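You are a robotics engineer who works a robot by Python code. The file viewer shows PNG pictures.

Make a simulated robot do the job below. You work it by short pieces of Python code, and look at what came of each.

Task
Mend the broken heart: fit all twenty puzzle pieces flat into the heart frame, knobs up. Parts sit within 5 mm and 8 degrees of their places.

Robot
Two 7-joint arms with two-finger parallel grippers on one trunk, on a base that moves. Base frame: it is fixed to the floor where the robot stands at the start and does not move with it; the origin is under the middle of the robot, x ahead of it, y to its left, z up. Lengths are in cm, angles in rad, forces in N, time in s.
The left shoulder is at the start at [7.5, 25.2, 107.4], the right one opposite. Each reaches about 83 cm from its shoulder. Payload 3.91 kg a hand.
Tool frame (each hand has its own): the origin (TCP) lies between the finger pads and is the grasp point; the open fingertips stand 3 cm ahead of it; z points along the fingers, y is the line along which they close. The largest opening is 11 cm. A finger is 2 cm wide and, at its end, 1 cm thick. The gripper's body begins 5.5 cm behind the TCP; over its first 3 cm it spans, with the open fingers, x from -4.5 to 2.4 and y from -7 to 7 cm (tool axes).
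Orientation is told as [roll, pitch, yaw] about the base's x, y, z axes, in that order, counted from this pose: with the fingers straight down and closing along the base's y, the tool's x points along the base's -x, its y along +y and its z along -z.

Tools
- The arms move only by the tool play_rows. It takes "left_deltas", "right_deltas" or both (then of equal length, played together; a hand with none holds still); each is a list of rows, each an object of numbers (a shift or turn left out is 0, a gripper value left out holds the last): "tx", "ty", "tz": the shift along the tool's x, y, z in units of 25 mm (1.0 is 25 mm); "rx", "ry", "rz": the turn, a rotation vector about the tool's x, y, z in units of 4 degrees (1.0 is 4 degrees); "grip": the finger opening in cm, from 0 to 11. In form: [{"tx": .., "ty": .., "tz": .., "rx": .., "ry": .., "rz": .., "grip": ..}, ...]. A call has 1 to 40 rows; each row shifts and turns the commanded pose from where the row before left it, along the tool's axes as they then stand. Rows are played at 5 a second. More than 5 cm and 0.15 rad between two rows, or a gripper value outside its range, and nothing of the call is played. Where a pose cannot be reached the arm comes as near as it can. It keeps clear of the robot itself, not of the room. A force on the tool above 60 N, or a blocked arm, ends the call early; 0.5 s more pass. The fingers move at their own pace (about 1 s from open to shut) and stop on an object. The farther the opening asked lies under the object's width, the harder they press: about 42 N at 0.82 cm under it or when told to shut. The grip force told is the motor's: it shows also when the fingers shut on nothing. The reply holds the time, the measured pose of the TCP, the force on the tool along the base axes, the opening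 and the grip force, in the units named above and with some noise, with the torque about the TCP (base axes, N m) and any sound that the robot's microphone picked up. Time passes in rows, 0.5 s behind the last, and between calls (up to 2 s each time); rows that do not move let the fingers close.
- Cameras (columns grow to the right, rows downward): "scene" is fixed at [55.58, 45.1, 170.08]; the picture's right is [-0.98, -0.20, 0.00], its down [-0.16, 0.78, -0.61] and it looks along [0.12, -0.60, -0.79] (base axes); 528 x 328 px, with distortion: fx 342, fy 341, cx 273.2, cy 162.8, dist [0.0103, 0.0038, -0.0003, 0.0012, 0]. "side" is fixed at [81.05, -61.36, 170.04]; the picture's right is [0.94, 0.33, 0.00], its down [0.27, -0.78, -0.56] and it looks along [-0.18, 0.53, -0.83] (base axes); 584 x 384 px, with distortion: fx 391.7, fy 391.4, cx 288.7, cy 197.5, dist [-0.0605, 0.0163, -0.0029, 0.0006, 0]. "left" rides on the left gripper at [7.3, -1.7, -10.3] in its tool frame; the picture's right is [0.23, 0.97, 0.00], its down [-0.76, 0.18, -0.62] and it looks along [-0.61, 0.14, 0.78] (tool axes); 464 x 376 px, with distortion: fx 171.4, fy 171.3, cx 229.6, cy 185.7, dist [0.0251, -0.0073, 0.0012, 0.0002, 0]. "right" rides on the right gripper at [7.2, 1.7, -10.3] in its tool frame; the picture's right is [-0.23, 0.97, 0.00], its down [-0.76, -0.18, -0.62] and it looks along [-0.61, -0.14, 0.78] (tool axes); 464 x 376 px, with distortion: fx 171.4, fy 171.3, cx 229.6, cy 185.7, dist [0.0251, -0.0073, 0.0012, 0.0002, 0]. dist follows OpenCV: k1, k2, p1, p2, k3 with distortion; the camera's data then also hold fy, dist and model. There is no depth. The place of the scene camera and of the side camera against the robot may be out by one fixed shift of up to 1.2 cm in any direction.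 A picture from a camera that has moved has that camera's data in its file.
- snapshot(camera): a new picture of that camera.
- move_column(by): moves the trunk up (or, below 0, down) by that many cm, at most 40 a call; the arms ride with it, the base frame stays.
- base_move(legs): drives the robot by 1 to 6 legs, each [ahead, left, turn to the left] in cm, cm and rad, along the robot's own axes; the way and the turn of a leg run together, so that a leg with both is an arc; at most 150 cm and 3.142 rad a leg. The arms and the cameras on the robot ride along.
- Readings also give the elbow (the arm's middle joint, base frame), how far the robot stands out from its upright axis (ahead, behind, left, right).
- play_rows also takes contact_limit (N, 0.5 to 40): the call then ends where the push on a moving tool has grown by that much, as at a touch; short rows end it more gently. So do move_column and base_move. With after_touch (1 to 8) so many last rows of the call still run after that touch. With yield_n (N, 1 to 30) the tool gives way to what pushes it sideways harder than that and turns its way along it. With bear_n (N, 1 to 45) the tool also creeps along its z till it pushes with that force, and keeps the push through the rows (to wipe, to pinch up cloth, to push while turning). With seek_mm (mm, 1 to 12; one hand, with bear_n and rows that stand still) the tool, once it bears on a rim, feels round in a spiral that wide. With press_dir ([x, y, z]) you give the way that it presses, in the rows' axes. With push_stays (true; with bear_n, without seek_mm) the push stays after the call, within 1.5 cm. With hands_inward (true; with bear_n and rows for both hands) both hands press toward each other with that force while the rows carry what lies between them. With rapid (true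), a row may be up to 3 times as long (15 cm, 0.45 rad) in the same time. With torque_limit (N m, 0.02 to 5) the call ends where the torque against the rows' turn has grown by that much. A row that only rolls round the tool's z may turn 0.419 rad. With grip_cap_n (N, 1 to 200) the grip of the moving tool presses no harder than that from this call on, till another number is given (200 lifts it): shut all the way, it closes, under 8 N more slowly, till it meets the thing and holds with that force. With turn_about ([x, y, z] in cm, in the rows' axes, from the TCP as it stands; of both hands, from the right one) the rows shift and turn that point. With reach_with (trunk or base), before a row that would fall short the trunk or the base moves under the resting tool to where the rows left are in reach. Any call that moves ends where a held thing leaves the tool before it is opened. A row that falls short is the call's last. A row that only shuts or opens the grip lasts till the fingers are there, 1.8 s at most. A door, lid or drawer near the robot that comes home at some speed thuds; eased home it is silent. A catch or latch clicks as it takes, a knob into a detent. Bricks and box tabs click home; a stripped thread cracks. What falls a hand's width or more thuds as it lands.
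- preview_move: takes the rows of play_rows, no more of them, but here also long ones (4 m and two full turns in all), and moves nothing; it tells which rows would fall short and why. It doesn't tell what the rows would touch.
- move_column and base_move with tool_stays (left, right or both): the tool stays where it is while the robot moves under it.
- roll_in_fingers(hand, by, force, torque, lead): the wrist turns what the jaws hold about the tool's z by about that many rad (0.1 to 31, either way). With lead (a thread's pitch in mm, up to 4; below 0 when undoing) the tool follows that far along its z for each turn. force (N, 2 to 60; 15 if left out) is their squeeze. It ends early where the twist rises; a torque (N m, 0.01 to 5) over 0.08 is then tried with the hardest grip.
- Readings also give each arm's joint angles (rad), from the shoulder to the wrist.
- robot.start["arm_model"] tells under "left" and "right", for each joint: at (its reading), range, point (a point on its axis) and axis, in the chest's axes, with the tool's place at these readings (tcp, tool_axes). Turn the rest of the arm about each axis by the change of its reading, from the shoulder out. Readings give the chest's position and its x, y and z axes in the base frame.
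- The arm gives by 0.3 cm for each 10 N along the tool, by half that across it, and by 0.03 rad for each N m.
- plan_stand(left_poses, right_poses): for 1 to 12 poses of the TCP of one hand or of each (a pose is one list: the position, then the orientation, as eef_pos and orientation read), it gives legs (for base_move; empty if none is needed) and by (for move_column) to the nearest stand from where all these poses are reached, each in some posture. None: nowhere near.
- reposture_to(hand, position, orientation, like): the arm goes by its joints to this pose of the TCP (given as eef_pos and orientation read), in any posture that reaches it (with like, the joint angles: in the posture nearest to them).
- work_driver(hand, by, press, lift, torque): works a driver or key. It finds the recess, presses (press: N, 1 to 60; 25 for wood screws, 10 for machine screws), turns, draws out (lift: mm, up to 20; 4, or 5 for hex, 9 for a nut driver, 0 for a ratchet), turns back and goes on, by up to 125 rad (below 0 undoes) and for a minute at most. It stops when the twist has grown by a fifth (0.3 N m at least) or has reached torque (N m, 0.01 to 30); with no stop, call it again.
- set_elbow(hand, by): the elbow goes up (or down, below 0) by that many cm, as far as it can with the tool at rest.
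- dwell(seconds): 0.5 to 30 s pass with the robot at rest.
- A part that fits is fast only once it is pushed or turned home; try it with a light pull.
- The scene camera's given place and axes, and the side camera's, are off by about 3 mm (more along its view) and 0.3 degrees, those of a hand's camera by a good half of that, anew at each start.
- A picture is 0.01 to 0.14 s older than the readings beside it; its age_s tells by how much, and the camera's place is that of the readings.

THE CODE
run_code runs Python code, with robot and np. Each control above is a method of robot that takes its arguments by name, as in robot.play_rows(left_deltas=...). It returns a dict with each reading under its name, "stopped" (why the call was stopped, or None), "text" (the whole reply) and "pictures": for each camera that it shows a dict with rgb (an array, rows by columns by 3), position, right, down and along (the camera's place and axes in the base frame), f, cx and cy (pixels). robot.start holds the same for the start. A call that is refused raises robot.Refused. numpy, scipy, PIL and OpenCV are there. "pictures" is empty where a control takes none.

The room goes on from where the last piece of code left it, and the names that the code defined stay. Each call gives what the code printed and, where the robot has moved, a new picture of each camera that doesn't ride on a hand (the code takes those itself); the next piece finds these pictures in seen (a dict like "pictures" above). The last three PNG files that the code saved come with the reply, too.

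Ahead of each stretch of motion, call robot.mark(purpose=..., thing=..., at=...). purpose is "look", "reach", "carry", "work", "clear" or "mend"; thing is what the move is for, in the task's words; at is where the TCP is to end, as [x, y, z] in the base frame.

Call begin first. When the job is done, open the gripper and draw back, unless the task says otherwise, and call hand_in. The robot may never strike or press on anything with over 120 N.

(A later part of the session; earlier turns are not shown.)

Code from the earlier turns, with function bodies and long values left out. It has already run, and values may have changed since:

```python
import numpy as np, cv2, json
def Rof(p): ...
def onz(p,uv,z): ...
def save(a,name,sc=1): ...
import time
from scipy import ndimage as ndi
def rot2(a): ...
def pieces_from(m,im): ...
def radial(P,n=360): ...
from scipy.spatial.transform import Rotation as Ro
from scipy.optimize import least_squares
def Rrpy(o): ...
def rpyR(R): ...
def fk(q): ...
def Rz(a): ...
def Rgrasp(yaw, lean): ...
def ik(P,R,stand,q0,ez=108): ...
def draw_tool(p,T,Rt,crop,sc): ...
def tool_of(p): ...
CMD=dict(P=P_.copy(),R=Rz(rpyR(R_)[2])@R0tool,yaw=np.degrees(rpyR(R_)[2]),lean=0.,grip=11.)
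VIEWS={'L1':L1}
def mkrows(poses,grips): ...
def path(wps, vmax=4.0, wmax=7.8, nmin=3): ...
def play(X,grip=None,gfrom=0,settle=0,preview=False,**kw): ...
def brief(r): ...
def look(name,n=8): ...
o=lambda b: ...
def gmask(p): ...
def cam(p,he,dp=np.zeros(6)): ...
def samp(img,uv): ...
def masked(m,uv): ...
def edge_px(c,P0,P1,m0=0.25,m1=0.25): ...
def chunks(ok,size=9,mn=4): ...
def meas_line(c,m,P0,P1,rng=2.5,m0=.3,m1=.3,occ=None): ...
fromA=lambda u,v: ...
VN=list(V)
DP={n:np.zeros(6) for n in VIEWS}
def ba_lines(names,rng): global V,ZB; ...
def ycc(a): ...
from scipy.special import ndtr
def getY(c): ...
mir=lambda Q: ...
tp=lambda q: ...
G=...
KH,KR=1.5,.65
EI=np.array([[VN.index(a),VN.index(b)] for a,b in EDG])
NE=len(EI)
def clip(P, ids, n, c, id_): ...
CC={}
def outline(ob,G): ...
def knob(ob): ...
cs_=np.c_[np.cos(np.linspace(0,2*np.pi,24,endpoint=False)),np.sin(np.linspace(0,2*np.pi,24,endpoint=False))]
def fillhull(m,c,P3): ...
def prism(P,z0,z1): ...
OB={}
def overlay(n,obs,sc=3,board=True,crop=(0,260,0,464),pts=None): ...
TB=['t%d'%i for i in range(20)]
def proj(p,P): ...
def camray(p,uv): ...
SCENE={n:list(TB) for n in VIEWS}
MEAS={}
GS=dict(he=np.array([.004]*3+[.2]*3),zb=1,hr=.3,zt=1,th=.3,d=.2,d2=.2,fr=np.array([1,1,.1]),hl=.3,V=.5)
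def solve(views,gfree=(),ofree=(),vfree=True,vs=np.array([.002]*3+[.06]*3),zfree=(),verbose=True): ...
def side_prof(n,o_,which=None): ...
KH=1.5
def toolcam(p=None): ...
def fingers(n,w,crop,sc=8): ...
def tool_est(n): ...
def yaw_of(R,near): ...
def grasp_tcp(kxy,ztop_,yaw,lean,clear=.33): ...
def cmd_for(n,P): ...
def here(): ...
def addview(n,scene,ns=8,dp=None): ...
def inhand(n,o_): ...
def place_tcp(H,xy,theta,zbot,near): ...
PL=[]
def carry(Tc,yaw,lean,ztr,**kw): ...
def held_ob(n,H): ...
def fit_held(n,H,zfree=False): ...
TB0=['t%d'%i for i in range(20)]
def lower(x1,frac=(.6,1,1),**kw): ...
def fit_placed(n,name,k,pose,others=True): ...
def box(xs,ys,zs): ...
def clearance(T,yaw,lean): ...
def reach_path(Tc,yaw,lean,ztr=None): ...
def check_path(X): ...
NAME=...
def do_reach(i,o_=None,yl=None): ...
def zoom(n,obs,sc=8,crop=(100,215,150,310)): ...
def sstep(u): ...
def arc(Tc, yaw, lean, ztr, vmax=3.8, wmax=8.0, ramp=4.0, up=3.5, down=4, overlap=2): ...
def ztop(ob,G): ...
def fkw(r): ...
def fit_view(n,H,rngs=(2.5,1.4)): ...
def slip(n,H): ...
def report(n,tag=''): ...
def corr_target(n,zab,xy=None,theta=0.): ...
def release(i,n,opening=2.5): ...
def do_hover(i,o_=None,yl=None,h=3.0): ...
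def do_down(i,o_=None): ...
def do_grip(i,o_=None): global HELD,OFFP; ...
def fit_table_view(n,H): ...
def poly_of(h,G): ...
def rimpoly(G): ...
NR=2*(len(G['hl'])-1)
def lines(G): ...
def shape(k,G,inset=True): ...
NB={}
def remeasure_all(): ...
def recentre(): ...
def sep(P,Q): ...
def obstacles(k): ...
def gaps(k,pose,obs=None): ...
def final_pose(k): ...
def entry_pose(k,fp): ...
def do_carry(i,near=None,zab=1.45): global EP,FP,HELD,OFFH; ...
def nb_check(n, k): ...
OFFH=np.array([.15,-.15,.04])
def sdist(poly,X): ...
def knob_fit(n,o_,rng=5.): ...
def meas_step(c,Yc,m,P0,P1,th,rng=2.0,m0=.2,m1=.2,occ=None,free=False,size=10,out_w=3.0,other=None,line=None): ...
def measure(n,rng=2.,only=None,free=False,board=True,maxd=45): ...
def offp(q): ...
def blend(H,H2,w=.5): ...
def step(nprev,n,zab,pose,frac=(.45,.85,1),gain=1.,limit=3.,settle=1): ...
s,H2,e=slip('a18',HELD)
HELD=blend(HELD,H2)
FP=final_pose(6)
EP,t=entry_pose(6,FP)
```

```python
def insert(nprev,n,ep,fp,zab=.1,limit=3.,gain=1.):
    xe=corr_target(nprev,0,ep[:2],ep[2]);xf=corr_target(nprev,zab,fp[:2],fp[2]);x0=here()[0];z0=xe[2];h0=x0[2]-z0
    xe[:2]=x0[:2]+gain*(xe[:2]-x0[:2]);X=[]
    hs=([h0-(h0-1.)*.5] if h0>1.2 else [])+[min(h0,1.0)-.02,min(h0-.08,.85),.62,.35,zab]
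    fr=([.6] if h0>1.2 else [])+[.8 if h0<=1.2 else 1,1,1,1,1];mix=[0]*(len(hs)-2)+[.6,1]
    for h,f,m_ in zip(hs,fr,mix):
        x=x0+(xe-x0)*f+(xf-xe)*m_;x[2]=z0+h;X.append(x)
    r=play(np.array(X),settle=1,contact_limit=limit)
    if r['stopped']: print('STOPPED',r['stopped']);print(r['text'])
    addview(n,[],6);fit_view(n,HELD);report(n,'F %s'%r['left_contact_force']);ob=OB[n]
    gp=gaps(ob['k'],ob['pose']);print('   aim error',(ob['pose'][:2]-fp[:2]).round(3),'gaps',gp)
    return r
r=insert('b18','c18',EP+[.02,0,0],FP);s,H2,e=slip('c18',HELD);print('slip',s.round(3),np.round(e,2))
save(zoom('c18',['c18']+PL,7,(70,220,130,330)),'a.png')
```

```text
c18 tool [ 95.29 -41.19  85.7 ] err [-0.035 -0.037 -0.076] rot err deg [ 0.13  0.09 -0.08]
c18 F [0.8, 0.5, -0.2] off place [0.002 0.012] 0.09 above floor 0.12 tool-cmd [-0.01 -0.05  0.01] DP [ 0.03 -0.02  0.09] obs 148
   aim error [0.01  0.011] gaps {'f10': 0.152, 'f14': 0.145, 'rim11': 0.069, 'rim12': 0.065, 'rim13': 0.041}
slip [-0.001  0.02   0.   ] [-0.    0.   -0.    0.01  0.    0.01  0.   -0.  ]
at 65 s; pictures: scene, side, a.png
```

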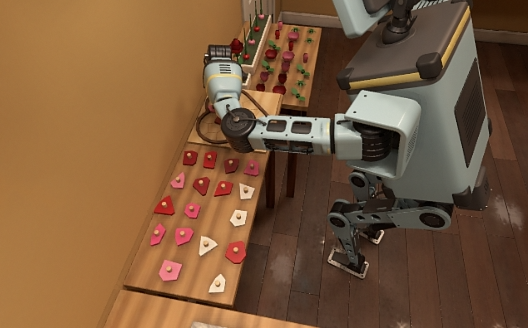

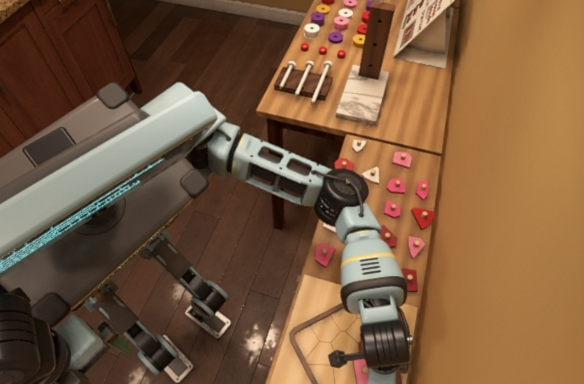

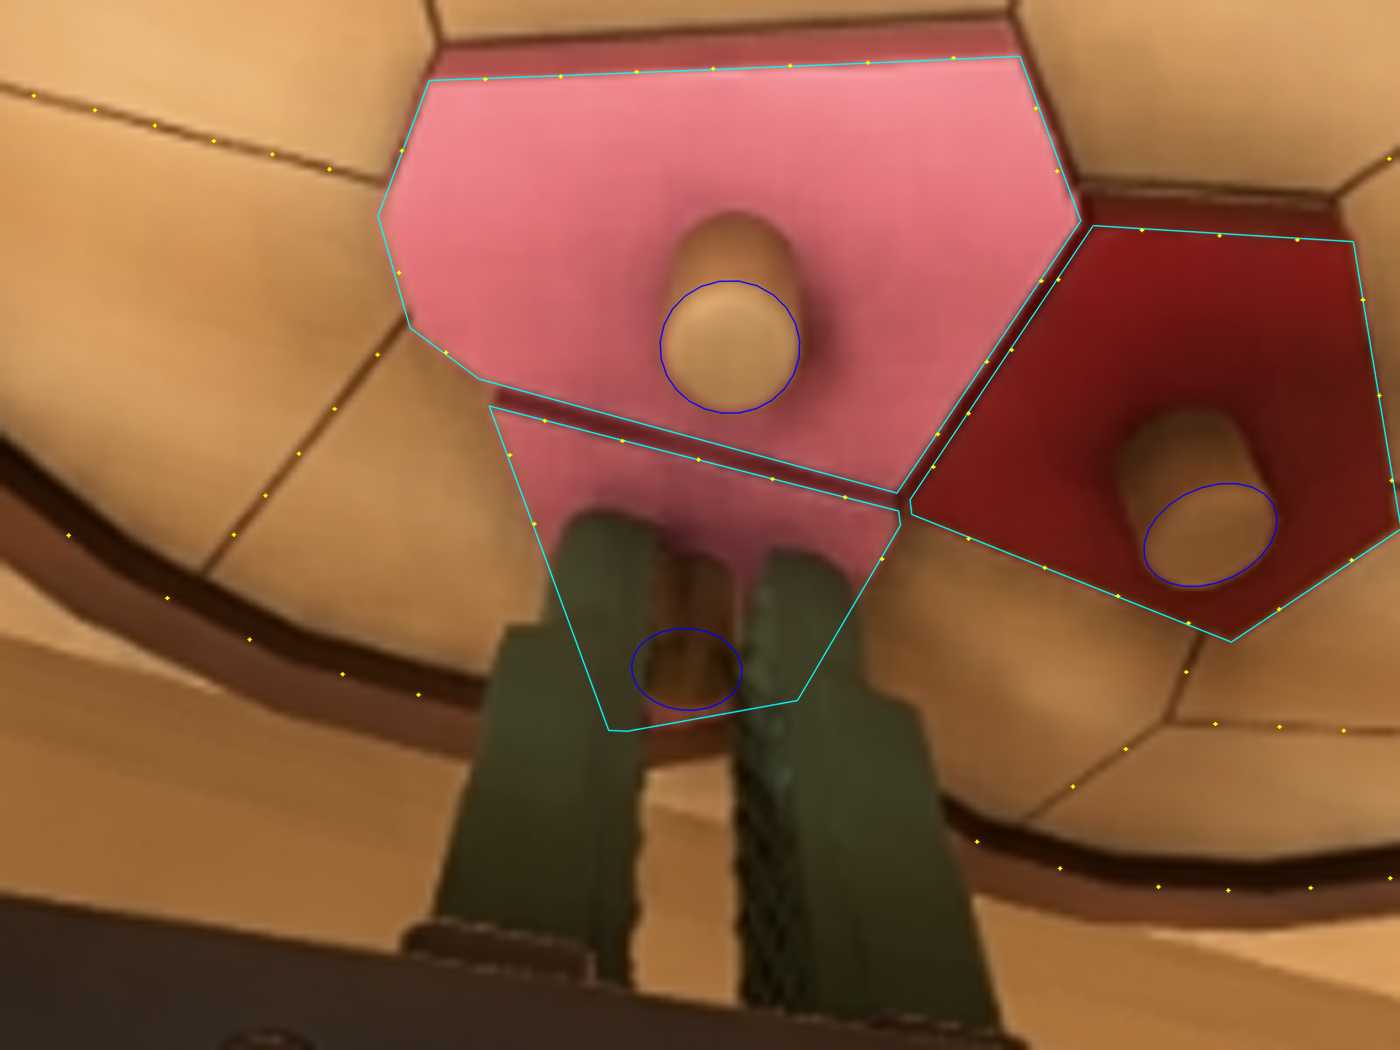

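```python
def set_release(i,nprev,fp,opening=2.4):
    k=HELD['k'];x1=corr_target(nprev,0.0,fp[:2],fp[2]);x0=here()[0];err=np.linalg.norm(x1[:2]-x0[:2]);pose=OB[nprev]['pose'].copy()
    if err<.035: x1[:2]=x0[:2];X=lower(x1,(1,))
    else: X=lower(x1,(.45,.85,1))
    r=play(X,contact_limit=5)
    n='e%d'%i;addview(n,[],5);fit_view(n,HELD,(1.8,));report(n,'F %s'%r['left_contact_force']);pose=OB[n]['pose'].copy()
    assert OB[n]['z']-G['zb']-G['pb']<.15
    robot.mark(purpose='clear',thing=NAME[i]+' puzzle piece',at=[float(v) for v in tool_est(n)[0]+[0,0,4]])
    r=play(here(),grip=opening);q='f%d'%i;OB[q]=dict(k=k,pose=pose,z='b');PL.append(q)
    addview('r%d'%i,TB+PL,5,dp=DP[n])
def refresh(n,k=None,rngs=(2.2,1.4),maxd=21):
    # re-measure the placed pieces that this view shows from near
    c=cam(VIEWS[n],G['he'],DP[n]);old={q:OB[q]['pose'].copy() for q in PL}
    for rng in rngs:
        measure(n,rng,only=PL,maxd=25);qs=[q for q in PL if sum(m['o']==q for m in MEAS[n])>=8 and np.linalg.norm(np.r_[OB[q]['pose'][:2],82]-c['position'])<maxd]
        solve([n],ofree=qs,verbose=False)
    for q in qs:
        sd=OB[q]['sd'];w=np.array([.03,.03,.009])**2;d=OB[q]['pose']-old[q];big=(np.abs(d)>[.09,.09,.035]).any();w=w/(w+(1.7*sd)**2) if not big else 1
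        OB[q]['pose']=old[q]+w*d
    print('  placed',{q:offp(q) for q in qs},'changed',{q:(OB[q]['pose']-old[q]).round(2).tolist() for q in qs if np.abs(OB[q]['pose']-old[q])[:2].max()>.04})
def do_carry(i,near=None,zab=1.45):
    global FP,EP,HELD,OFFH
    k=HELD['k'];FP=final_pose(k);EP,t=entry_pose(k,FP)
    near=CMD['yaw']-np.degrees((HELD['dth']+np.radians(CMD['yaw'])+np.pi)%(2*np.pi)-np.pi) if near is None else near
    T,y=place_tcp(HELD,EP[:2],EP[2],G['zb']+G['pb']+zab,near);X=arc(T-OFFH,y,CMD['lean'],T[2]-zab+4.0,down=4,overlap=1)
    cl=check_path(X);pv=play(X,preview=True)['text'];print('carry',i,'rows',len(X),'yaw',round(y),'clear',cl,pv)
    assert cl.min()>1.2 and 'every row is in reach' in pv
    robot.mark(purpose='carry',thing=NAME[i]+' puzzle piece to its place in the heart frame',at=[float(v) for v in T-[0,0,zab]])
    r=play(X,settle=2);brief(r);assert r['stopped'] is None
    n='a%d'%i;addview(n,[]);fit_view(n,HELD,(3.5,2));refresh(n);OB[n]=held_ob(n,HELD);s,H2,e=slip(n,HELD);print('slip',s[:2].round(3),np.degrees(s[2]).round(2),np.round(e,2).tolist())
    ok=np.abs(s[:2]).max()<.08 and abs(s[2])<.025
    if ok: HELD=blend(HELD,H2,.4);OB[n]=held_ob(n,HELD)
    report(n);OFFH=.5*OFFH+.5*(tool_est(n)[0]-CMD['P'])
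    FP=final_pose(k);EP,t=entry_pose(k,FP);print('final',(FP[:2]-CC[k]).round(2),np.degrees(FP[2]).round(1),'entry',(EP[:2]-CC[k]).round(2),'room %.2f'%t,gaps(k,EP))
    return ok
set_release(18,'c18',FP)
X=do_hover(2);do_down(2);do_grip(2);save(zoom('g2',['g2']),'a.png')
ok=do_carry(2);save(zoom('a2',['a2']+PL,7,(70,220,130,330)),'b.png')
```

```text
e18 tool [ 95.21 -41.37  85.59] err [-0.113 -0.213 -0.07 ] rot err deg [ 0.04  0.06 -0.31]
e18 F [0.6, -0.2, -1.0] off place [-0.03  -0.028] -0.46 above floor 0.02 tool-cmd [-0.05 -0.08  0.03] DP [0.06 0.11 0.09] obs 47
r18 tool [ 95.21 -41.36  85.59] err [-0.11  -0.205 -0.068] rot err deg [ 0.04  0.05 -0.32]
reach 2 rows 28 clear [ 4.1 12.4] every row is in reach
t 71.9 stop None pos [83.67, -17.59, 87.4] ori [-0.002, -0.211, -2.672] F [0.0, -0.1, -0.4] M [-0.02, -0.01, 0.0] w 2.98 0.0 q [1.801, 1.171, -1.225, 1.869, 1.681, -1.674, -1.642] el [68.55, 8.66, 103.65]
h2 tool [ 83.65 -17.48  87.54] err [0.022 0.054 0.032] rot err deg [-0.03  0.15 -0.11]
h2 obs 36 DP [-0.07 -0.16 -0.07] tool-cmd [-0.03 -0.16 -0.02] piece moved [-0.069  0.041 -0.002] res [-0.02, -0.02, 0.0, -0.01, 0.01, -0.01, 0.01, 0.03]
down F [0.2, 0.7, -1.1]
grip 1.17 15.3 [0.0, 0.4, -0.4]
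g2 tool [ 83.66 -17.41  84.54] err [-0.128  0.046  0.073] rot err deg [ 0.02  0.18 -0.08]
g2 obs 34 DP [-0.1   0.28  0.29] [-0.01 -0.12  0.1 ] tool-cmd [-0.15 -0.13  0.22] held [0.81 0.18] -2.1 -4.58 moved [-0.225 -0.395  0.009] res [-0.0, -0.01, 0.05, 0.01, -0.0, -0.13]
carry 2 rows 29 yaw 2 clear [ 4.5 17.5] every row is in reach
t 81.1 stop None pos [95.5, -36.55, 87.42] ori [-0.001, -0.211, 0.031] F [0.6, 0.1, -0.4] M [0.04, 0.0, 0.02] w 1.17 15.9 q [1.934, 0.567, -1.328, 1.442, 1.199, -1.614, 1.197] el [77.01, -9.54, 102.73]
a2 tool [ 95.42 -36.42  87.42] err [0.054 0.053 0.078] rot err deg [-0.08 -0.11 -0.19]
  placed {'f10': [-0.03, 0.01, -0.86], 'f14': [-0.03, 0.01, 0.23], 'f18': [0.01, -0.0, -0.79]} changed {}
slip [ 0.058 -0.058] -0.18 [0.0, -0.01, 0.02, 0.0, 0.0, 0.01]
a2  off place [-0.134  0.124] -0.34 above floor 1.57 tool-cmd [ 0.03 -0.    0.16] DP [-0.01 -0.06  0.09] obs 143
final [-0.01 -0.  ] -0.1 entry [-0.09  0.04] room 0.06 {'f10': 0.372, 'f14': 0.078, 'f18': 0.17, 'rim9': 0.063, 'rim10': 0.064, 'rim11': 0.168, 'rim12': 0.168}
at 81 s; pictures: scene, side, a.png, b.png
```

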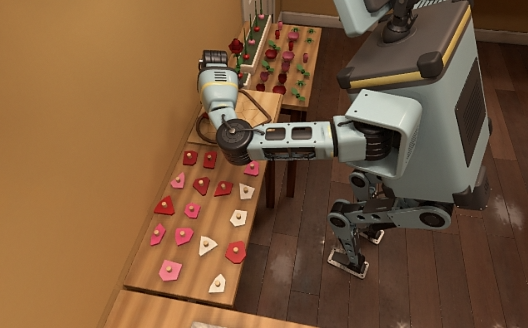

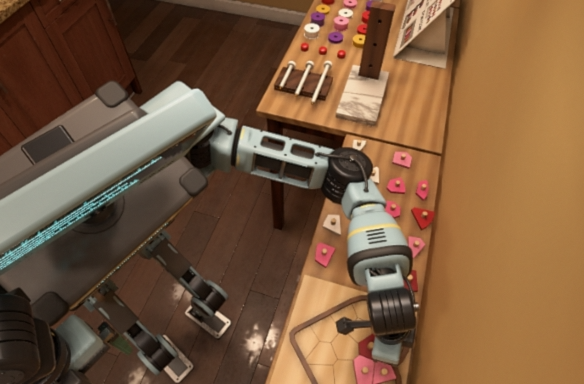

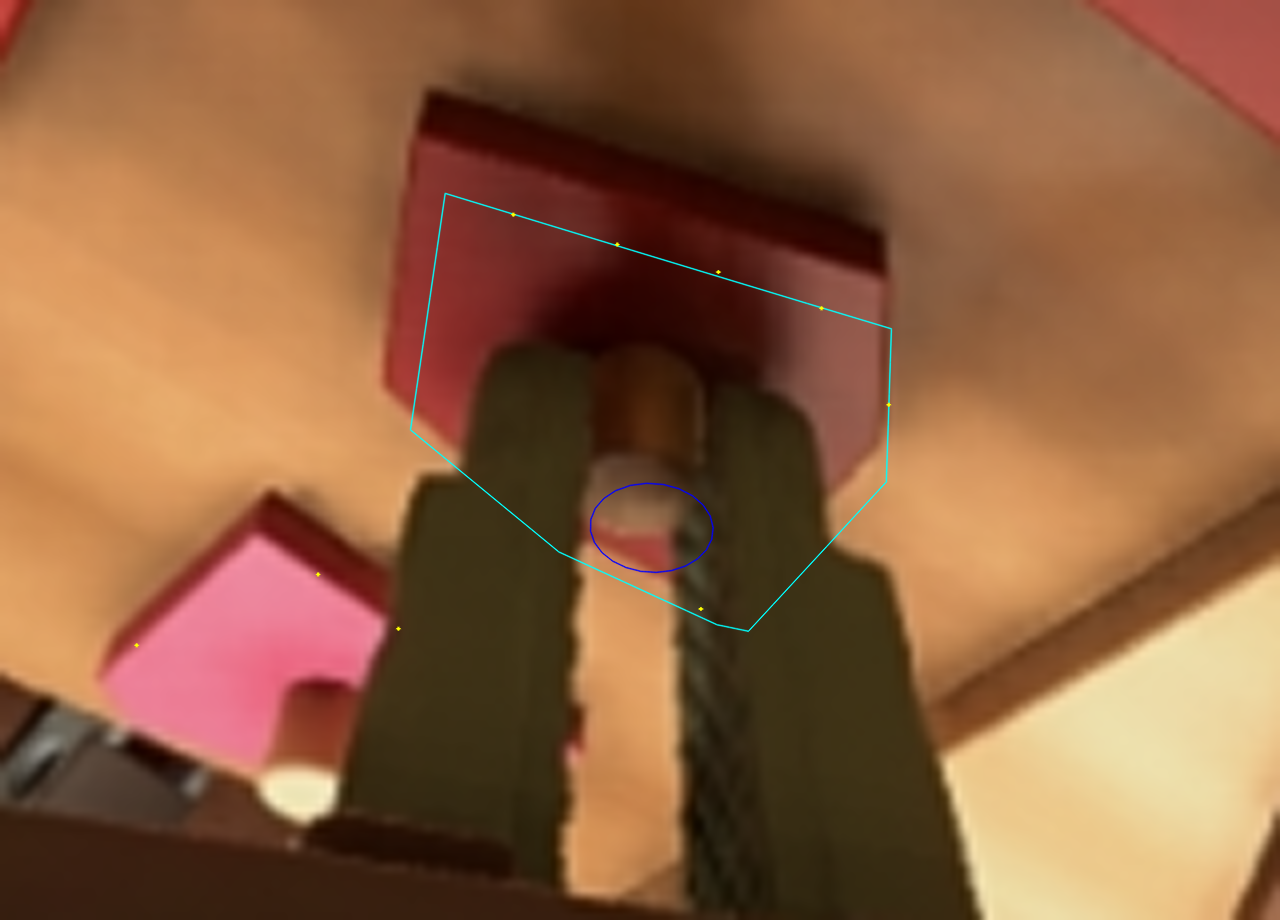

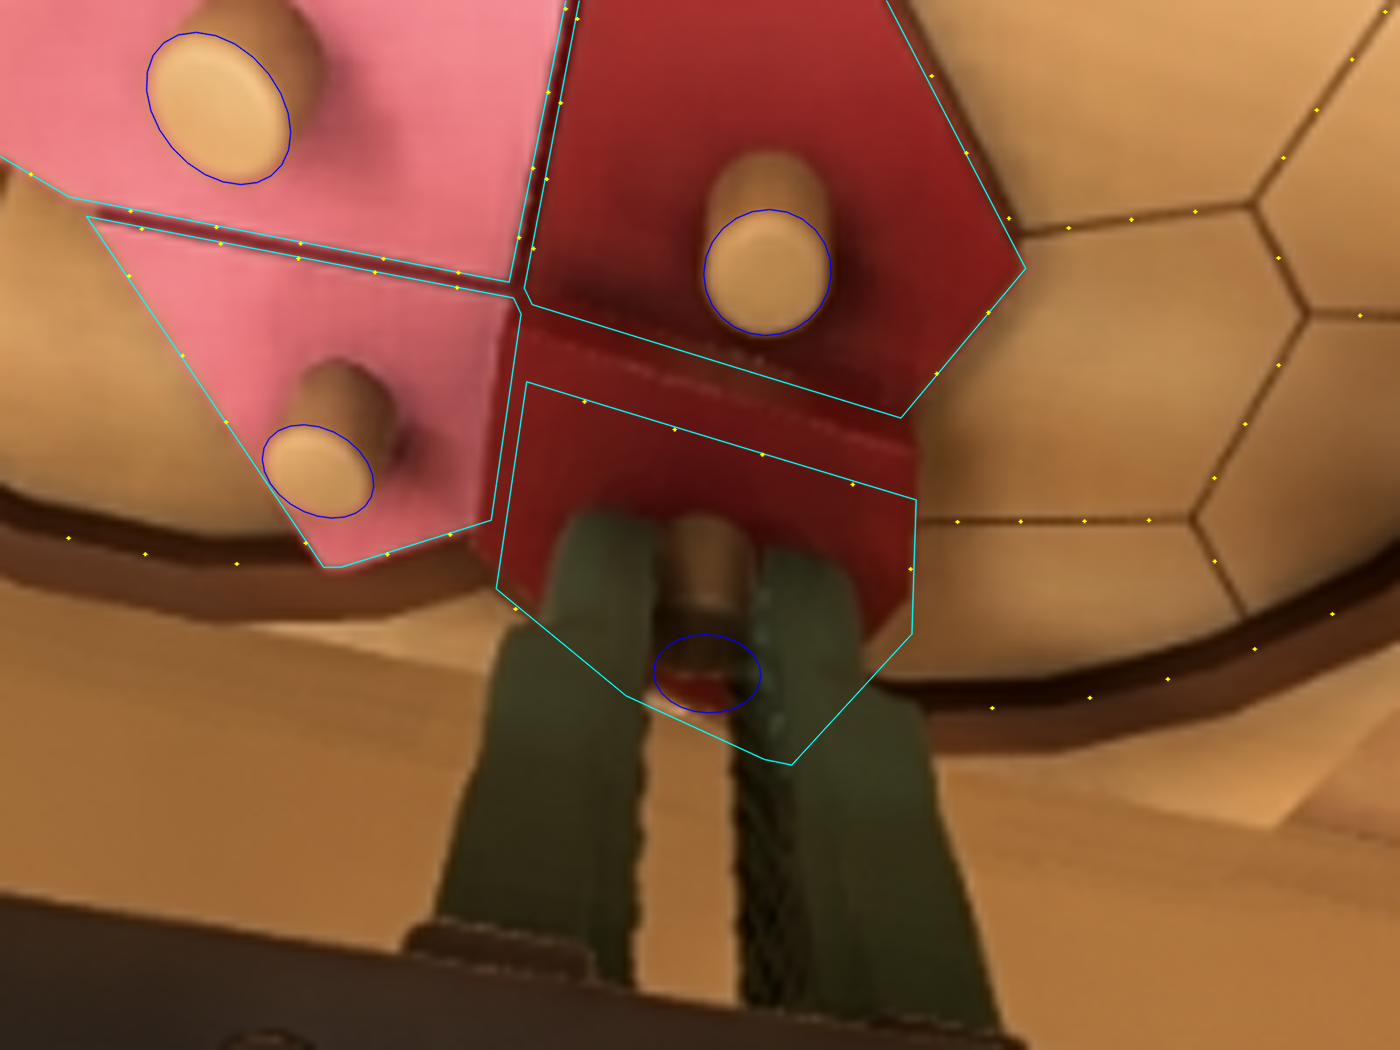

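```python
save(overlay('h2',[q for q in SCENE['h2']],3,False,pts=[q['uv'] for q in MEAS['h2']]),'a.png')
save(overlay('g2',[q for q in SCENE['g2']],3,False,pts=[q['uv'] for q in MEAS['g2']]),'b.png')
print(OB['t2'],OB['g2'])
```

```text
{'k': 4, 'pose': array([ 83.22493534, -17.71677182,  -2.71142096]), 'z': 't', 'sd': array([0.01679253, 0.01465369, 0.00553245])} {'k': 4, 'pose': array([ 82.99973501, -18.11199656,  -2.70267001]), 'z': 't', 'sd': array([0.01456801, 0.02574043, 0.00633241])}
at 81 s; pictures: a.png, b.png
```

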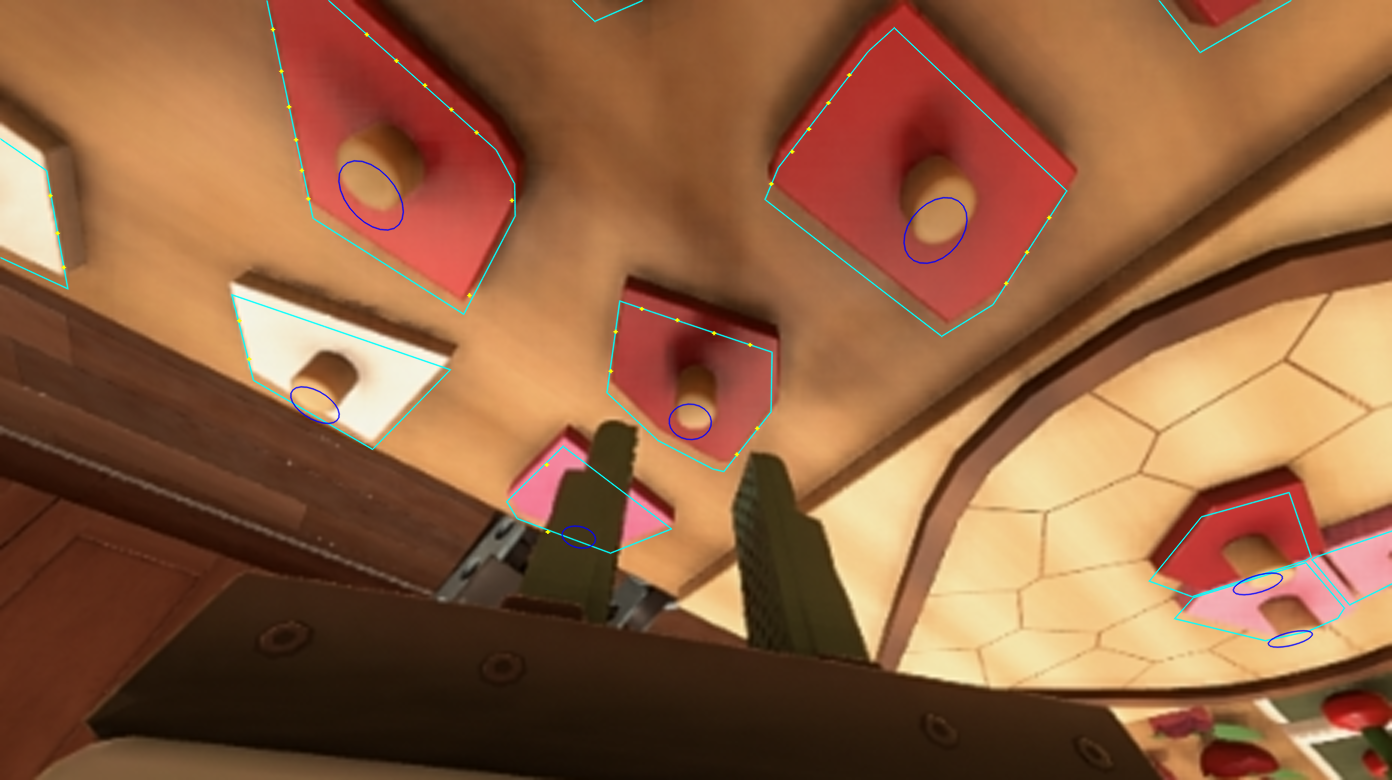

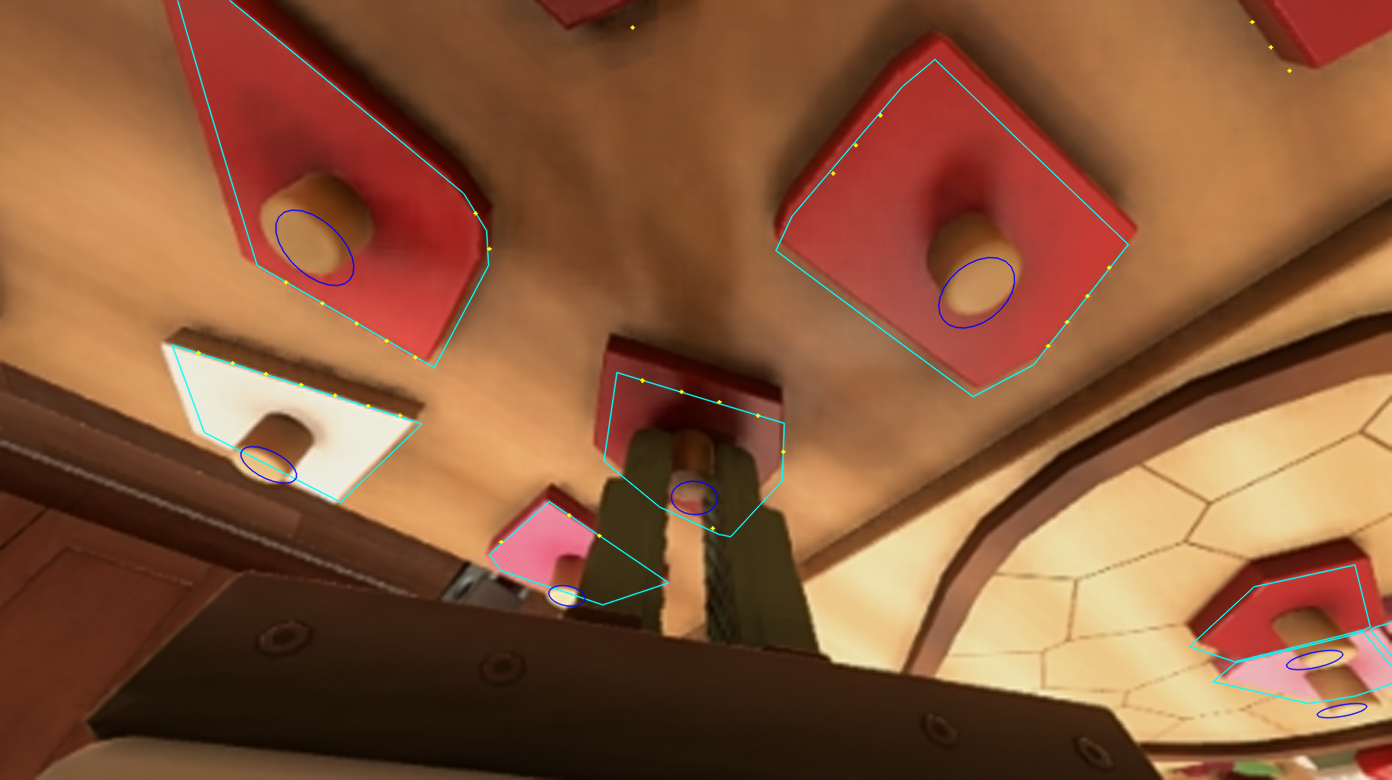

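```python
def huegrad(p):
    if 'hg' not in p:
        im=p['rgb'].astype(np.float32);s=im.sum(2)+40;F=np.stack([(im[...,1]-im[...,2])/s*1.6,(im[...,0]-im[...,1])/s],-1);F=cv2.GaussianBlur(F,(0,0),.8)
        p['hg']=np.concatenate([np.gradient(F,axis=1),np.gradient(F,axis=0)],-1)*(gmask(p)==0)[...,None]
    return p['hg']
def sil_pts(c,ob):
    P=outline(ob,G)[0];z=ztop(ob,G);X=[];N=[]
    for a,b in zip(P,np.roll(P,-1,0)):
        L=np.linalg.norm(b-a)
        if L<.5: continue
        no=np.array([(b-a)[1],-(b-a)[0]])/L;vis=no@(c['position'][:2]-a)>0
        for t in np.linspace(0,1,int(L/.35)+2)[1:-1]: X.append(np.r_[a+t*(b-a),z-G['th']*vis]);N.append(np.r_[(b-a)/L,0])
    return np.array(X),np.array(N)
def coarse(n,obs,R=.9,st=.06,angs_=(0,)):
    p=VIEWS[n];c=cam(p,G['he'],DP[n]);hg=huegrad(p);best=(-1,None);XN=[sil_pts(c,OB[q]) for q in obs]
    X=np.concatenate([a for a,b in XN]);Tn=np.concatenate([b for a,b in XN]);k=((X-c['position'])@c['along']>4);X=X[k];Tn=Tn[k]
    uv=proj(c,X);k=~masked(gmask(p),uv);X=X[k];Tn=Tn[k];uv=uv[k]
    d=proj(c,X+.01*Tn)-uv;d/=np.linalg.norm(d,axis=1,keepdims=True);nr=np.c_[-d[:,1],d[:,0]];ctr=np.r_[OB[obs[0]]['pose'][:2],0]
    for a in angs_:
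        Xa=(X-ctr)@Rz(a).T+ctr;uv=proj(c,Xa);Jx=proj(c,Xa+[.3,0,0])-proj(c,Xa-[.3,0,0]);Jy=proj(c,Xa+[0,.3,0])-proj(c,Xa-[0,.3,0])
        gx,gy=[q.ravel() for q in np.meshgrid(np.arange(-R,R+.001,st),np.arange(-R,R+.001,st))]
        U=uv[None]+gx[:,None,None]*Jx[None]/.6+gy[:,None,None]*Jy[None]/.6;S=samp(hg,U)
        sc=np.minimum(np.hypot(S[...,0]*nr[:,0]+S[...,2]*nr[:,1],S[...,1]*nr[:,0]+S[...,3]*nr[:,1]),.06).mean(1);j=sc.argmax()
        if sc[j]>best[0]: best=(sc[j],np.array([gx[j],gy[j],a]))
    return best[1],best[0]
OB['t2']['pose']=np.r_[83.29,-17.76,np.radians(-155.5)];OB['g2']['pose']=OB['t2']['pose'].copy()
for n in ('h2','g2'):
    DP[n]=np.zeros(6);obs=[q for q in SCENE[n] if q[0]=='t'];s,sc=coarse(n,obs);print(n,s,sc);DP[n][3:5]-=s[:2]
    for rng in (3,2):
        measure(n,rng,only=obs+PL,maxd=30);solve([n],vs=np.array([.003]*3+[.5]*3))
    print(np.degrees(DP[n][:3]).round(2),DP[n][3:].round(2))
save(overlay('h2',SCENE['h2'],3,2,pts=[q['uv'] for q in MEAS['h2']]),'a.png')
```

```text
Traceback (most recent call last):
  File "code53", line 29, in <module>
    DP[n]=np.zeros(6);obs=[q for q in SCENE[n] if q[0]=='t'];s,sc=coarse(n,obs);print(n,s,sc);DP[n][3:5]-=s[:2]
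                                                                  ~~~~~~^^^^^^^
  File "code53", line 24, in coarse
    sc=np.minimum(np.hypot(S[...,0]*nr[:,0]+S[...,2]*nr[:,1],S[...,1]*nr[:,0]+S[...,3]*nr[:,1]),.06).mean(1);j=sc.argmax()
                                                                              ~^^^^^^^
IndexError: index 3 is out of bounds for axis 2 with size 3
at 81 s; pictures: none, as the robot has not moved
```

```python
def samp(img,uv):
    uv=np.asarray(uv,np.float32);sh=uv.shape[:-1]
    if img.ndim==2: return ndi.map_coordinates(img,[uv[...,1].ravel(),uv[...,0].ravel()],order=1,mode='nearest').reshape(sh)
    return np.stack([samp(img[...,c],uv) for c in range(img.shape[2])],-1)
for n in ('h2','g2'):
    DP[n]=np.zeros(6);obs=[q for q in SCENE[n] if q[0]=='t'];s,sc=coarse(n,obs);print(n,s,sc);DP[n][3:5]-=s[:2]
    for rng in (3,2):
        measure(n,rng,only=obs+PL,maxd=30);solve([n],vs=np.array([.003]*3+[.5]*3))
    print(np.degrees(DP[n][:3]).round(2),DP[n][3:].round(2))
s,sc=coarse('g2',['g2'],.6,.04,np.radians([-4,-2,0,2,4]));print(s,sc);OB['g2']['pose']+=s
save(overlay('h2',SCENE['h2'],3,2,pts=[q['uv'] for q in MEAS['h2']]),'a.png');save(overlay('g2',SCENE['g2'],3,2,pts=[q['uv'] for q in MEAS['g2']]),'b.png')
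```

```text
h2 [0.36 0.42 0.  ] 0.04417712153740828
{'h2': (160, 0.12)} {}
{'h2': (162, 0.11)} {}
[ 0.02 -0.03 -0.07] [-0.35 -0.43  0.02]
g2 [0.24 0.36 0.  ] 0.04250003615778582
{'g2': (134, 0.17)} {}
{'g2': (138, 0.17)} {}
[-0.04 -0.08 -0.01] [-0.24 -0.36 -0.02]
[-0.04  0.08  0.  ] 0.04059745890722826
at 81 s; pictures: a.png, b.png
```

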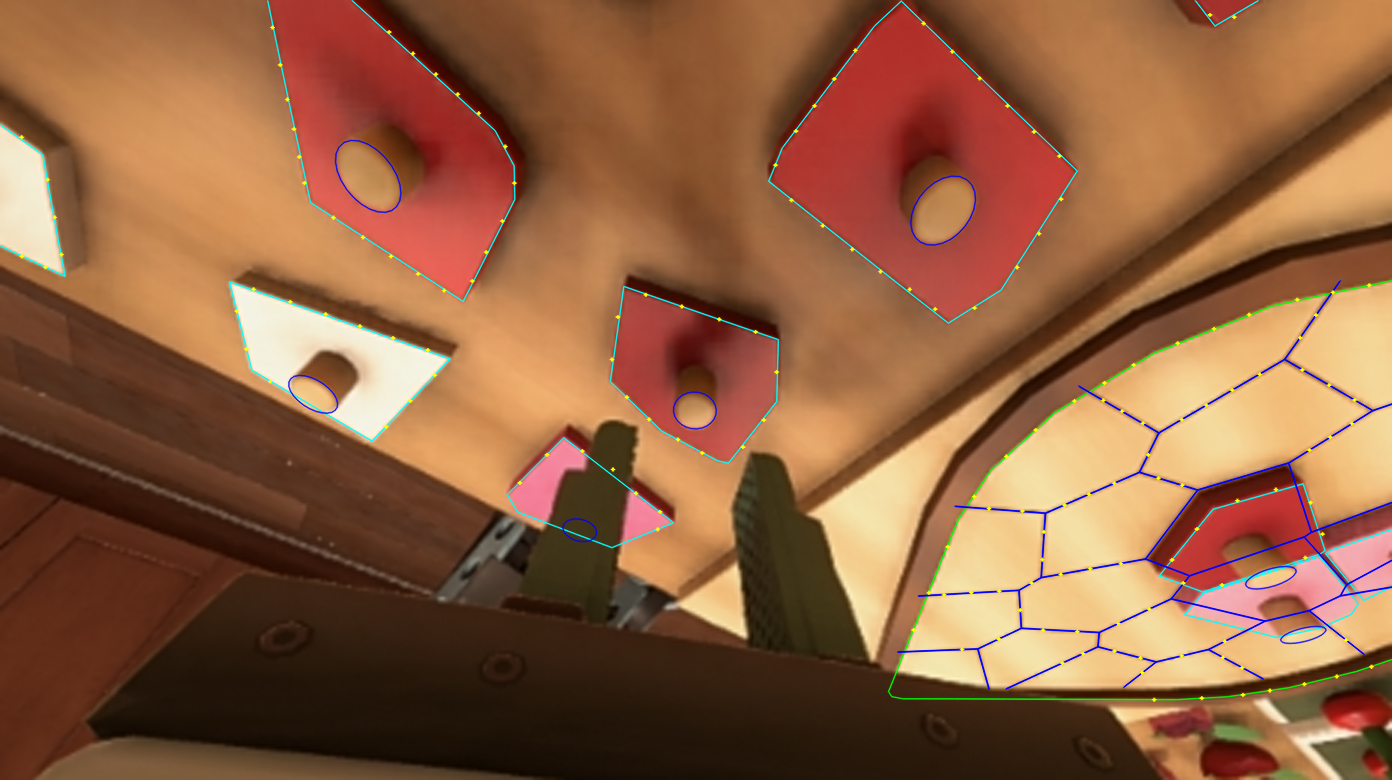

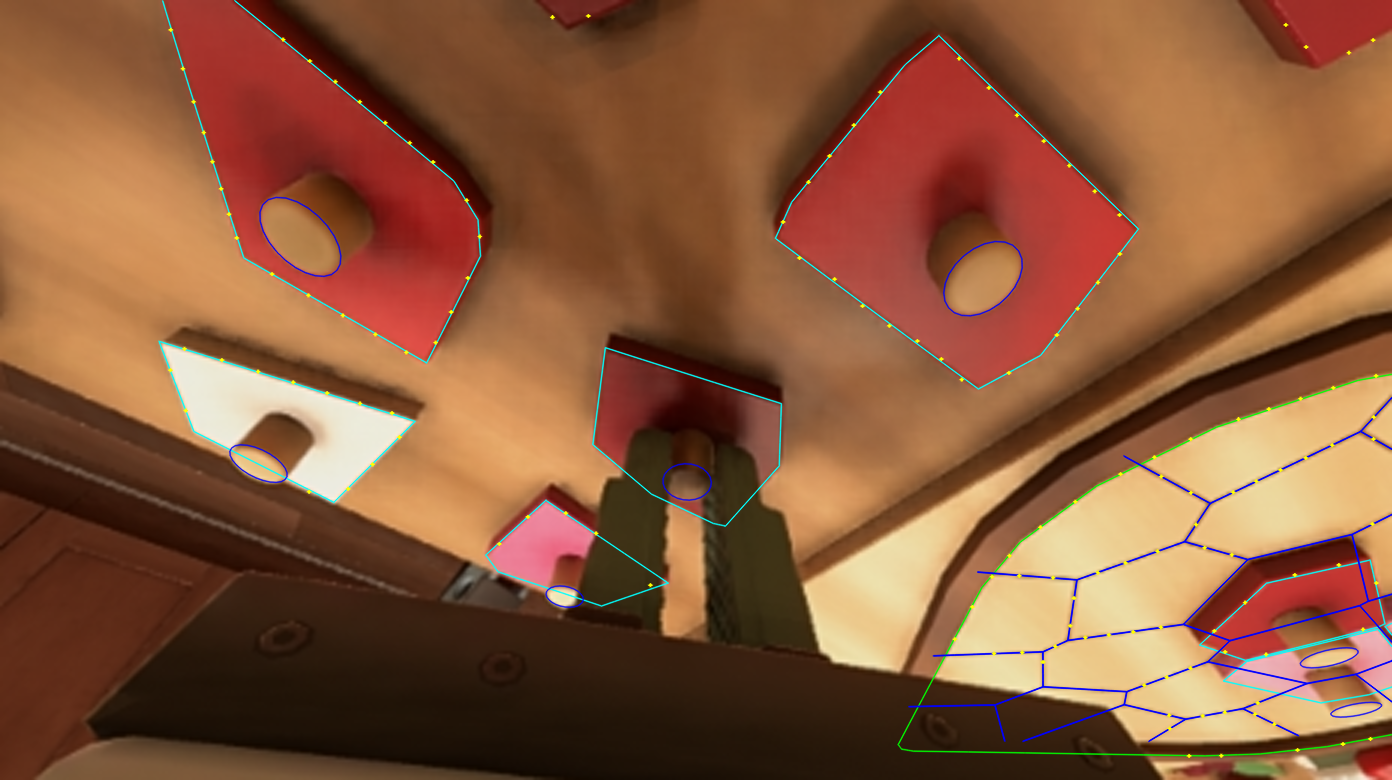

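```python
GS['pb']=.2;GS['he']=np.array([.004]*3+[.3]*3)
TABV=['L1','A','B','h10','d10','m14','h16','pr16','h18','h2','g2'];HV=['a10','r10','a14','b14','a18','c18','a2']
def remeasure_all(rng=1.6):
    for n in TABV: measure(n,rng,only=[q for q in SCENE[n] if q[0] in 'tuf' or q==n],board=n in('L1','A','B','h10','h2','g2'),maxd=45 if n in('L1','A','B') else 30)
    for n in HV:
        keep=SCENE[n]
        if n=='a2': OB['a2']['pose']=OB['a2']['pose']+[-.45,0,0]
        measure(n,rng,only=[q for q in SCENE[n] if q[0] in 'tf'],maxd=27)
        if n=='a2': OB['a2']['pose']=OB['a2']['pose']-[-.45,0,0]
t=time.time()
remeasure_all(2.2);ALLOB=TB0+['t14o','u16','g2']+PL
solve(TABV+HV,('he','zt','zb','pb','fr'),ALLOB,vs=np.array([.0015]*3+[.06]*3));print(time.time()-t)
for n in TABV+HV: print(n,np.degrees(DP[n][:3]).round(2),DP[n][3:].round(2),end=' | ')
```

```text
{'L1': (86, 0.06), 'A': (157, 0.07), 'B': (190, 0.06), 'h10': (152, 0.08), 'd10': (133, 0.09), 'm14': (97, 0.1), 'h16': (47, 0.03), 'pr16': (85, 0.11), 'h18': (68, 0.09), 'h2': (161, 0.13), 'g2': (150, 0.13), 'a10': (158, 0.04), 'r10': (169, 0.06), 'a14': (170, 0.04), 'b14': (169, 0.04), 'a18': (145, 0.05), 'c18': (144, 0.04), 'a2': (143, 0.06)} {'he': ([-0.001, 0.002, 0.002, -0.033, -0.251, 0.538], [0.0, 0.0, 0.0, 0.015, 0.073, 0.074]), 'zt': (79.772, 0.103), 'zb': (80.979, 0.103), 'pb': (-0.01, 0.006), 'fr': ([75.557, -39.656, 0.022], [0.002, 0.006, 0.0])}
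41.58715558052063
L1 [ 0.03 -0.09 -0.  ] [0.02 0.01 0.07] | A [-0.01  0.08 -0.08] [ 0.01  0.04 -0.03] | B [-0.02 -0.01 -0.12] [-0.02  0.05  0.12] | h10 [-0.08 -0.   -0.03] [ 0.02 -0.05 -0.02] | d10 [-0.01  0.05  0.08] [-0.1  -0.03 -0.07] | m14 [-0.05 -0.02  0.02] [ 0.07 -0.03 -0.07] | h16 [-0.05  0.03  0.01] [ 0.   -0.07 -0.08] | pr16 [-0.06 -0.01  0.02] [-0.2  -0.05  0.17] | h18 [ 0.03 -0.04 -0.13] [-0.04 -0.17 -0.1 ] | h2 [ 0.02  0.03 -0.05] [-0.25 -0.35 -0.01] | g2 [-0.02 -0.01 -0.03] [-0.12 -0.3  -0.03] | a10 [0.03 0.07 0.05] [-0.14  0.07 -0.08] | r10 [ 0.12  0.04 -0.  ] [-0.1  -0.02 -0.06] | a14 [-0.01 -0.06  0.07] [-0.02 -0.01  0.05] | b14 [-0.06 -0.1   0.02] [-0.05 -0.14 -0.08] | a18 [0.02 0.02 0.08] [ 0.01 -0.03  0.09] | c18 [0.01 0.   0.07] [-0.07 -0.06  0.07] | a2 [0.04 0.06 0.02] [-0.12 -0.09  0.07] |
at 81 s; pictures: none, as the robot has not moved
```

```python
G['ws']=np.zeros(3);GS['ws']=np.array([1.,1.,1.])
def solve(views,gfree=(),ofree=(),vfree=True,vs=np.array([.002]*3+[.07]*3),zfree=(),verbose=True,osig=np.array([.3,.3,.08]),nfev=25):
    D={}
    for n in views:
        M=MEAS[n]
        if not M: continue
        on=[None]+sorted({q['o'] for q in M if q['o']});p=VIEWS[n];U,_,Vt=np.linalg.svd(Rof(p).T)
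        D[n]=dict(on=on,oi=np.array([on.index(q['o']) for q in M]),Rc=U@Vt,pos=p['position'],**{k:np.array([q[k] for q in M]) for k in('l','sg','lev','ray','w','cpp')})
    seen_={o_ for d in D.values() for o_ in d['on']};ofree=[o_ for o_ in ofree if o_ in seen_]
    x0=[np.ravel(G[k]) for k in gfree]+[OB[o_]['pose'] for o_ in ofree]+[np.array([OB[o_]['z']]) for o_ in zfree]+([DP[n] for n in D] if vfree else [])
    if not x0 or not D: return None
    sz=np.cumsum([0]+[len(a) for a in x0]);x0=np.concatenate(x0).astype(float)
    def unpack(x):
        parts=[x[a:b] for a,b in zip(sz[:-1],sz[1:])];g_=dict(G);i=0;po={};zz={};dp=dict(DP)
        for k in gfree: g_[k]=parts[i].reshape(np.shape(G[k])) if np.ndim(G[k]) else parts[i][0];i+=1
        for o_ in ofree: po[o_]=parts[i];i+=1
        for o_ in zfree: zz[o_]=parts[i][0];i+=1
        if vfree:
            for n in D: dp[n]=parts[i];i+=1
        return g_,po,zz,dp
    def resid(dx,raw=False):
        g_,po,zz,dp=unpack(x0+dx);nl,cl,_,_=lines(g_);out=[];rawo={};Rhe=Ro.from_rotvec(g_['he'][:3]).as_matrix()
        for n,d in D.items():
            pos=d['pos']+d['Rc']@g_['he'][3:]+dp[n][3:]+g_['ws'];R=Ro.from_rotvec(dp[n][:3]).as_matrix()@d['Rc']@Rhe
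            T=np.array([[0,0,0,0,0,g_['zb']+g_['hr'],g_['hr']]]+[np.r_[po.get(o_,OB[o_]['pose']),CC[OB[o_]['k']],zz[o_]+g_['th'] if o_ in zz else ztop(OB[o_],g_),g_['th']] for o_ in d['on'][1:]])[d['oi']]
            z=T[:,5]-d['lev']*T[:,6];rr=d['ray']@R.T;X=pos[:2]+rr[:,:2]*((z-pos[2])/rr[:,2])[:,None]-T[:,:2]
            co,si=np.cos(T[:,2]),np.sin(T[:,2]);X=np.c_[co*X[:,0]+si*X[:,1],-si*X[:,0]+co*X[:,1]]+T[:,3:5]
            e=(X*nl[d['l']]).sum(1)-cl[d['l']]+d['sg']*np.where(d['l']<NE,g_['d'],g_['d2'])
            rawo[n]=e;e=e*d['w'];out.append(e/(1+(e/2)**2)**.35)
            if vfree: out.append(dp[n]/vs)
        if raw: return rawo
        for k in gfree: out.append(np.ravel((g_[k]-(0 if k=='he' else G[k]))/GS[k]))
        for o_ in ofree: out.append((po[o_]-OB[o_]['pose'])/osig)
        for o_ in zfree: out.append([(zz[o_]-OB[o_]['z'])/.3])
        return np.concatenate(out)
    dx=np.zeros_like(x0);lam=1e-4;r0=resid(dx)
    for it in range(nfev):
        J=np.stack([(resid(dx+1e-6*e_)-r0)/1e-6 for e_ in np.eye(len(dx))],1);Hs=J.T@J;gd=J.T@r0;okk=False
        for tr in range(8):
            st=-np.linalg.solve(Hs+lam*np.diag(np.diag(Hs))*1e-3,gd);r1=resid(dx+st)
            if r1@r1<r0@r0: okk=True;break
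            lam*=10
        if not okk: break
        gain=r0@r0-r1@r1;dx+=st;r0=r1;lam/=5
        if gain<.05: break
    raw=resid(dx,True);g_,po,zz,dp=unpack(x0+dx);sd=unpack(np.sqrt(np.diag(np.linalg.pinv(Hs))))
    G.update(g_);DP.update(dp)
    for o_ in po: OB[o_]['pose']=po[o_].copy();OB[o_]['sd']=sd[1][o_]
    for o_ in zz: OB[o_]['z']=float(zz[o_]);OB[o_]['zsd']=sd[2][o_]
    for n in D:
        for q,e in zip(MEAS[n],raw[n]): q['e']=e
    if verbose:
        print({n:(len(raw[n]),round(float(np.median(np.abs(raw[n]/D[n]['cpp']))),2)) for n in D},{k:(np.round(G[k],3).tolist(),np.round(sd[0][k],3).tolist()) for k in gfree if k not in('V','hl','hp')})
    if 'ws' in gfree:
        w=G['ws'].copy();G['ws']=np.zeros(3);G['V']=G['V']-w[:2];G['fr']=G['fr']-[w[0],w[1],0];G['zb']-=w[2];G['zt']-=w[2]
        for k in CC: CC[k]=CC[k]-w[:2]
        for ob in OB.values():
            ob['pose']=ob['pose']-[w[0],w[1],0]
            if not isinstance(ob['z'],str): ob['z']-=w[2]
t=time.time()
solve(TABV+HV,('he','ws','zt','pb'),ALLOB,vs=np.array([.0015]*3+[.06]*3),nfev=8);print(time.time()-t)
remeasure_all(1.6)
solve(TABV+HV,('he','ws','zt','pb','hr','d','V','hl','hp'),ALLOB,vs=np.array([.0015]*3+[.06]*3),nfev=6);print(time.time()-t)
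for n in TABV+HV: print(n,np.degrees(DP[n][:3]).round(2),DP[n][3:].round(2),end=' | ')
print();print(G['zb'],G['zt'],G['hl'].round(2).tolist(),G['hp'].round(2).tolist(),{q:offp(q) for q in PL})
```

```text
{'L1': (86, 0.05), 'A': (157, 0.06), 'B': (190, 0.07), 'h10': (152, 0.07), 'd10': (133, 0.09), 'm14': (97, 0.1), 'h16': (47, 0.03), 'pr16': (85, 0.11), 'h18': (68, 0.09), 'h2': (161, 0.11), 'g2': (150, 0.13), 'a10': (158, 0.04), 'r10': (169, 0.06), 'a14': (170, 0.04), 'b14': (169, 0.04), 'a18': (145, 0.05), 'c18': (144, 0.04), 'a2': (143, 0.07)} {'he': ([-0.002, 0.002, 0.002, 0.073, -0.078, 0.552], [0.0, 0.0, 0.0, 0.023, 0.081, 0.075]), 'ws': ([-0.167, -0.171, -0.108], [0.024, 0.023, 0.108]), 'zt': (79.776, 0.005), 'pb': (-0.01, 0.006)}
5.656459093093872
{'L1': (86, 0.06), 'A': (157, 0.08), 'B': (192, 0.07), 'h10': (154, 0.08), 'd10': (133, 0.1), 'm14': (95, 0.09), 'h16': (47, 0.04), 'pr16': (85, 0.11), 'h18': (68, 0.07), 'h2': (161, 0.08), 'g2': (149, 0.09), 'a10': (159, 0.04), 'r10': (170, 0.05), 'a14': (168, 0.05), 'b14': (181, 0.05), 'a18': (146, 0.03), 'c18': (146, 0.04), 'a2': (147, 0.05)} {'he': ([-0.002, 0.002, 0.002, 0.073, -0.062, 0.535], [0.0, 0.0, 0.0, 0.023, 0.083, 0.077]), 'ws': ([-0.012, 0.004, -0.023], [0.035, 0.026, 0.111]), 'zt': (79.883, 0.006), 'pb': (-0.018, 0.007), 'hr': (0.655, 0.004), 'd': (0.073, 0.002)}
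29.44290852546692
L1 [ 0.07 -0.09  0.01] [0.02 0.04 0.07] | A [ 0.    0.09 -0.07] [ 0.04  0.08 -0.03] | B [-0.    0.01 -0.11] [0.01 0.08 0.13] | h10 [-0.09  0.01  0.01] [ 0.03 -0.    0.01] | d10 [-0.02  0.05  0.11] [-0.09  0.01 -0.04] | m14 [-0.05 -0.03  0.06] [ 0.08  0.01 -0.04] | h16 [-0.02  0.01  0.04] [ 0.06 -0.01 -0.07] | pr16 [-0.06 -0.04  0.01] [-0.04 -0.03  0.14] | h18 [ 0.04 -0.03 -0.1 ] [-0.04 -0.1  -0.09] | h2 [ 0.06  0.01 -0.07] [-0.06 -0.02 -0.01] | g2 [ 0.04 -0.04 -0.04] [ 0.06  0.03 -0.03] | a10 [0.02 0.05 0.03] [-0.06  0.08 -0.09] | r10 [ 0.11  0.03 -0.03] [-0.02 -0.01 -0.07] | a14 [ 0.01 -0.06  0.05] [-0.01  0.06  0.05] | b14 [-0.03 -0.12  0.  ] [-0.04 -0.08 -0.08] | a18 [ 0.02 -0.01  0.05] [ 0.1  -0.02  0.06] | c18 [ 0.02 -0.02  0.04] [ 0.02 -0.04  0.05] | a2 [ 0.03  0.04 -0.01] [-0.04 -0.06  0.04] | 
81.11036012158728 79.90552321166679 [[0.0, 0.0], [0.28, 0.7], [10.61, 11.05], [12.53, 12.4], [14.88, 13.17], [17.33, 13.15], [19.61, 12.41], [21.59, 10.99], [23.02, 9.01], [23.75, 6.71], [23.75, 4.28], [23.0, 1.93], [21.55, -0.0]] [[0.05, 0.0], [0.33, 0.75], [10.6, 11.05], [12.58, 12.63], [14.8, 13.21], [17.31, 13.2], [19.66, 12.45], [21.62, 10.99], [23.01, 9.07], [23.85, 6.79], [23.85, 4.3], [23.08, 1.97], [21.64, -0.0]] {'f10': [-0.02, 0.0, -0.68], 'f14': [-0.0, 0.02, 0.1], 'f18': [0.06, 0.0, -1.32]}
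at 81 s; pictures: none, as the robot has not moved
```

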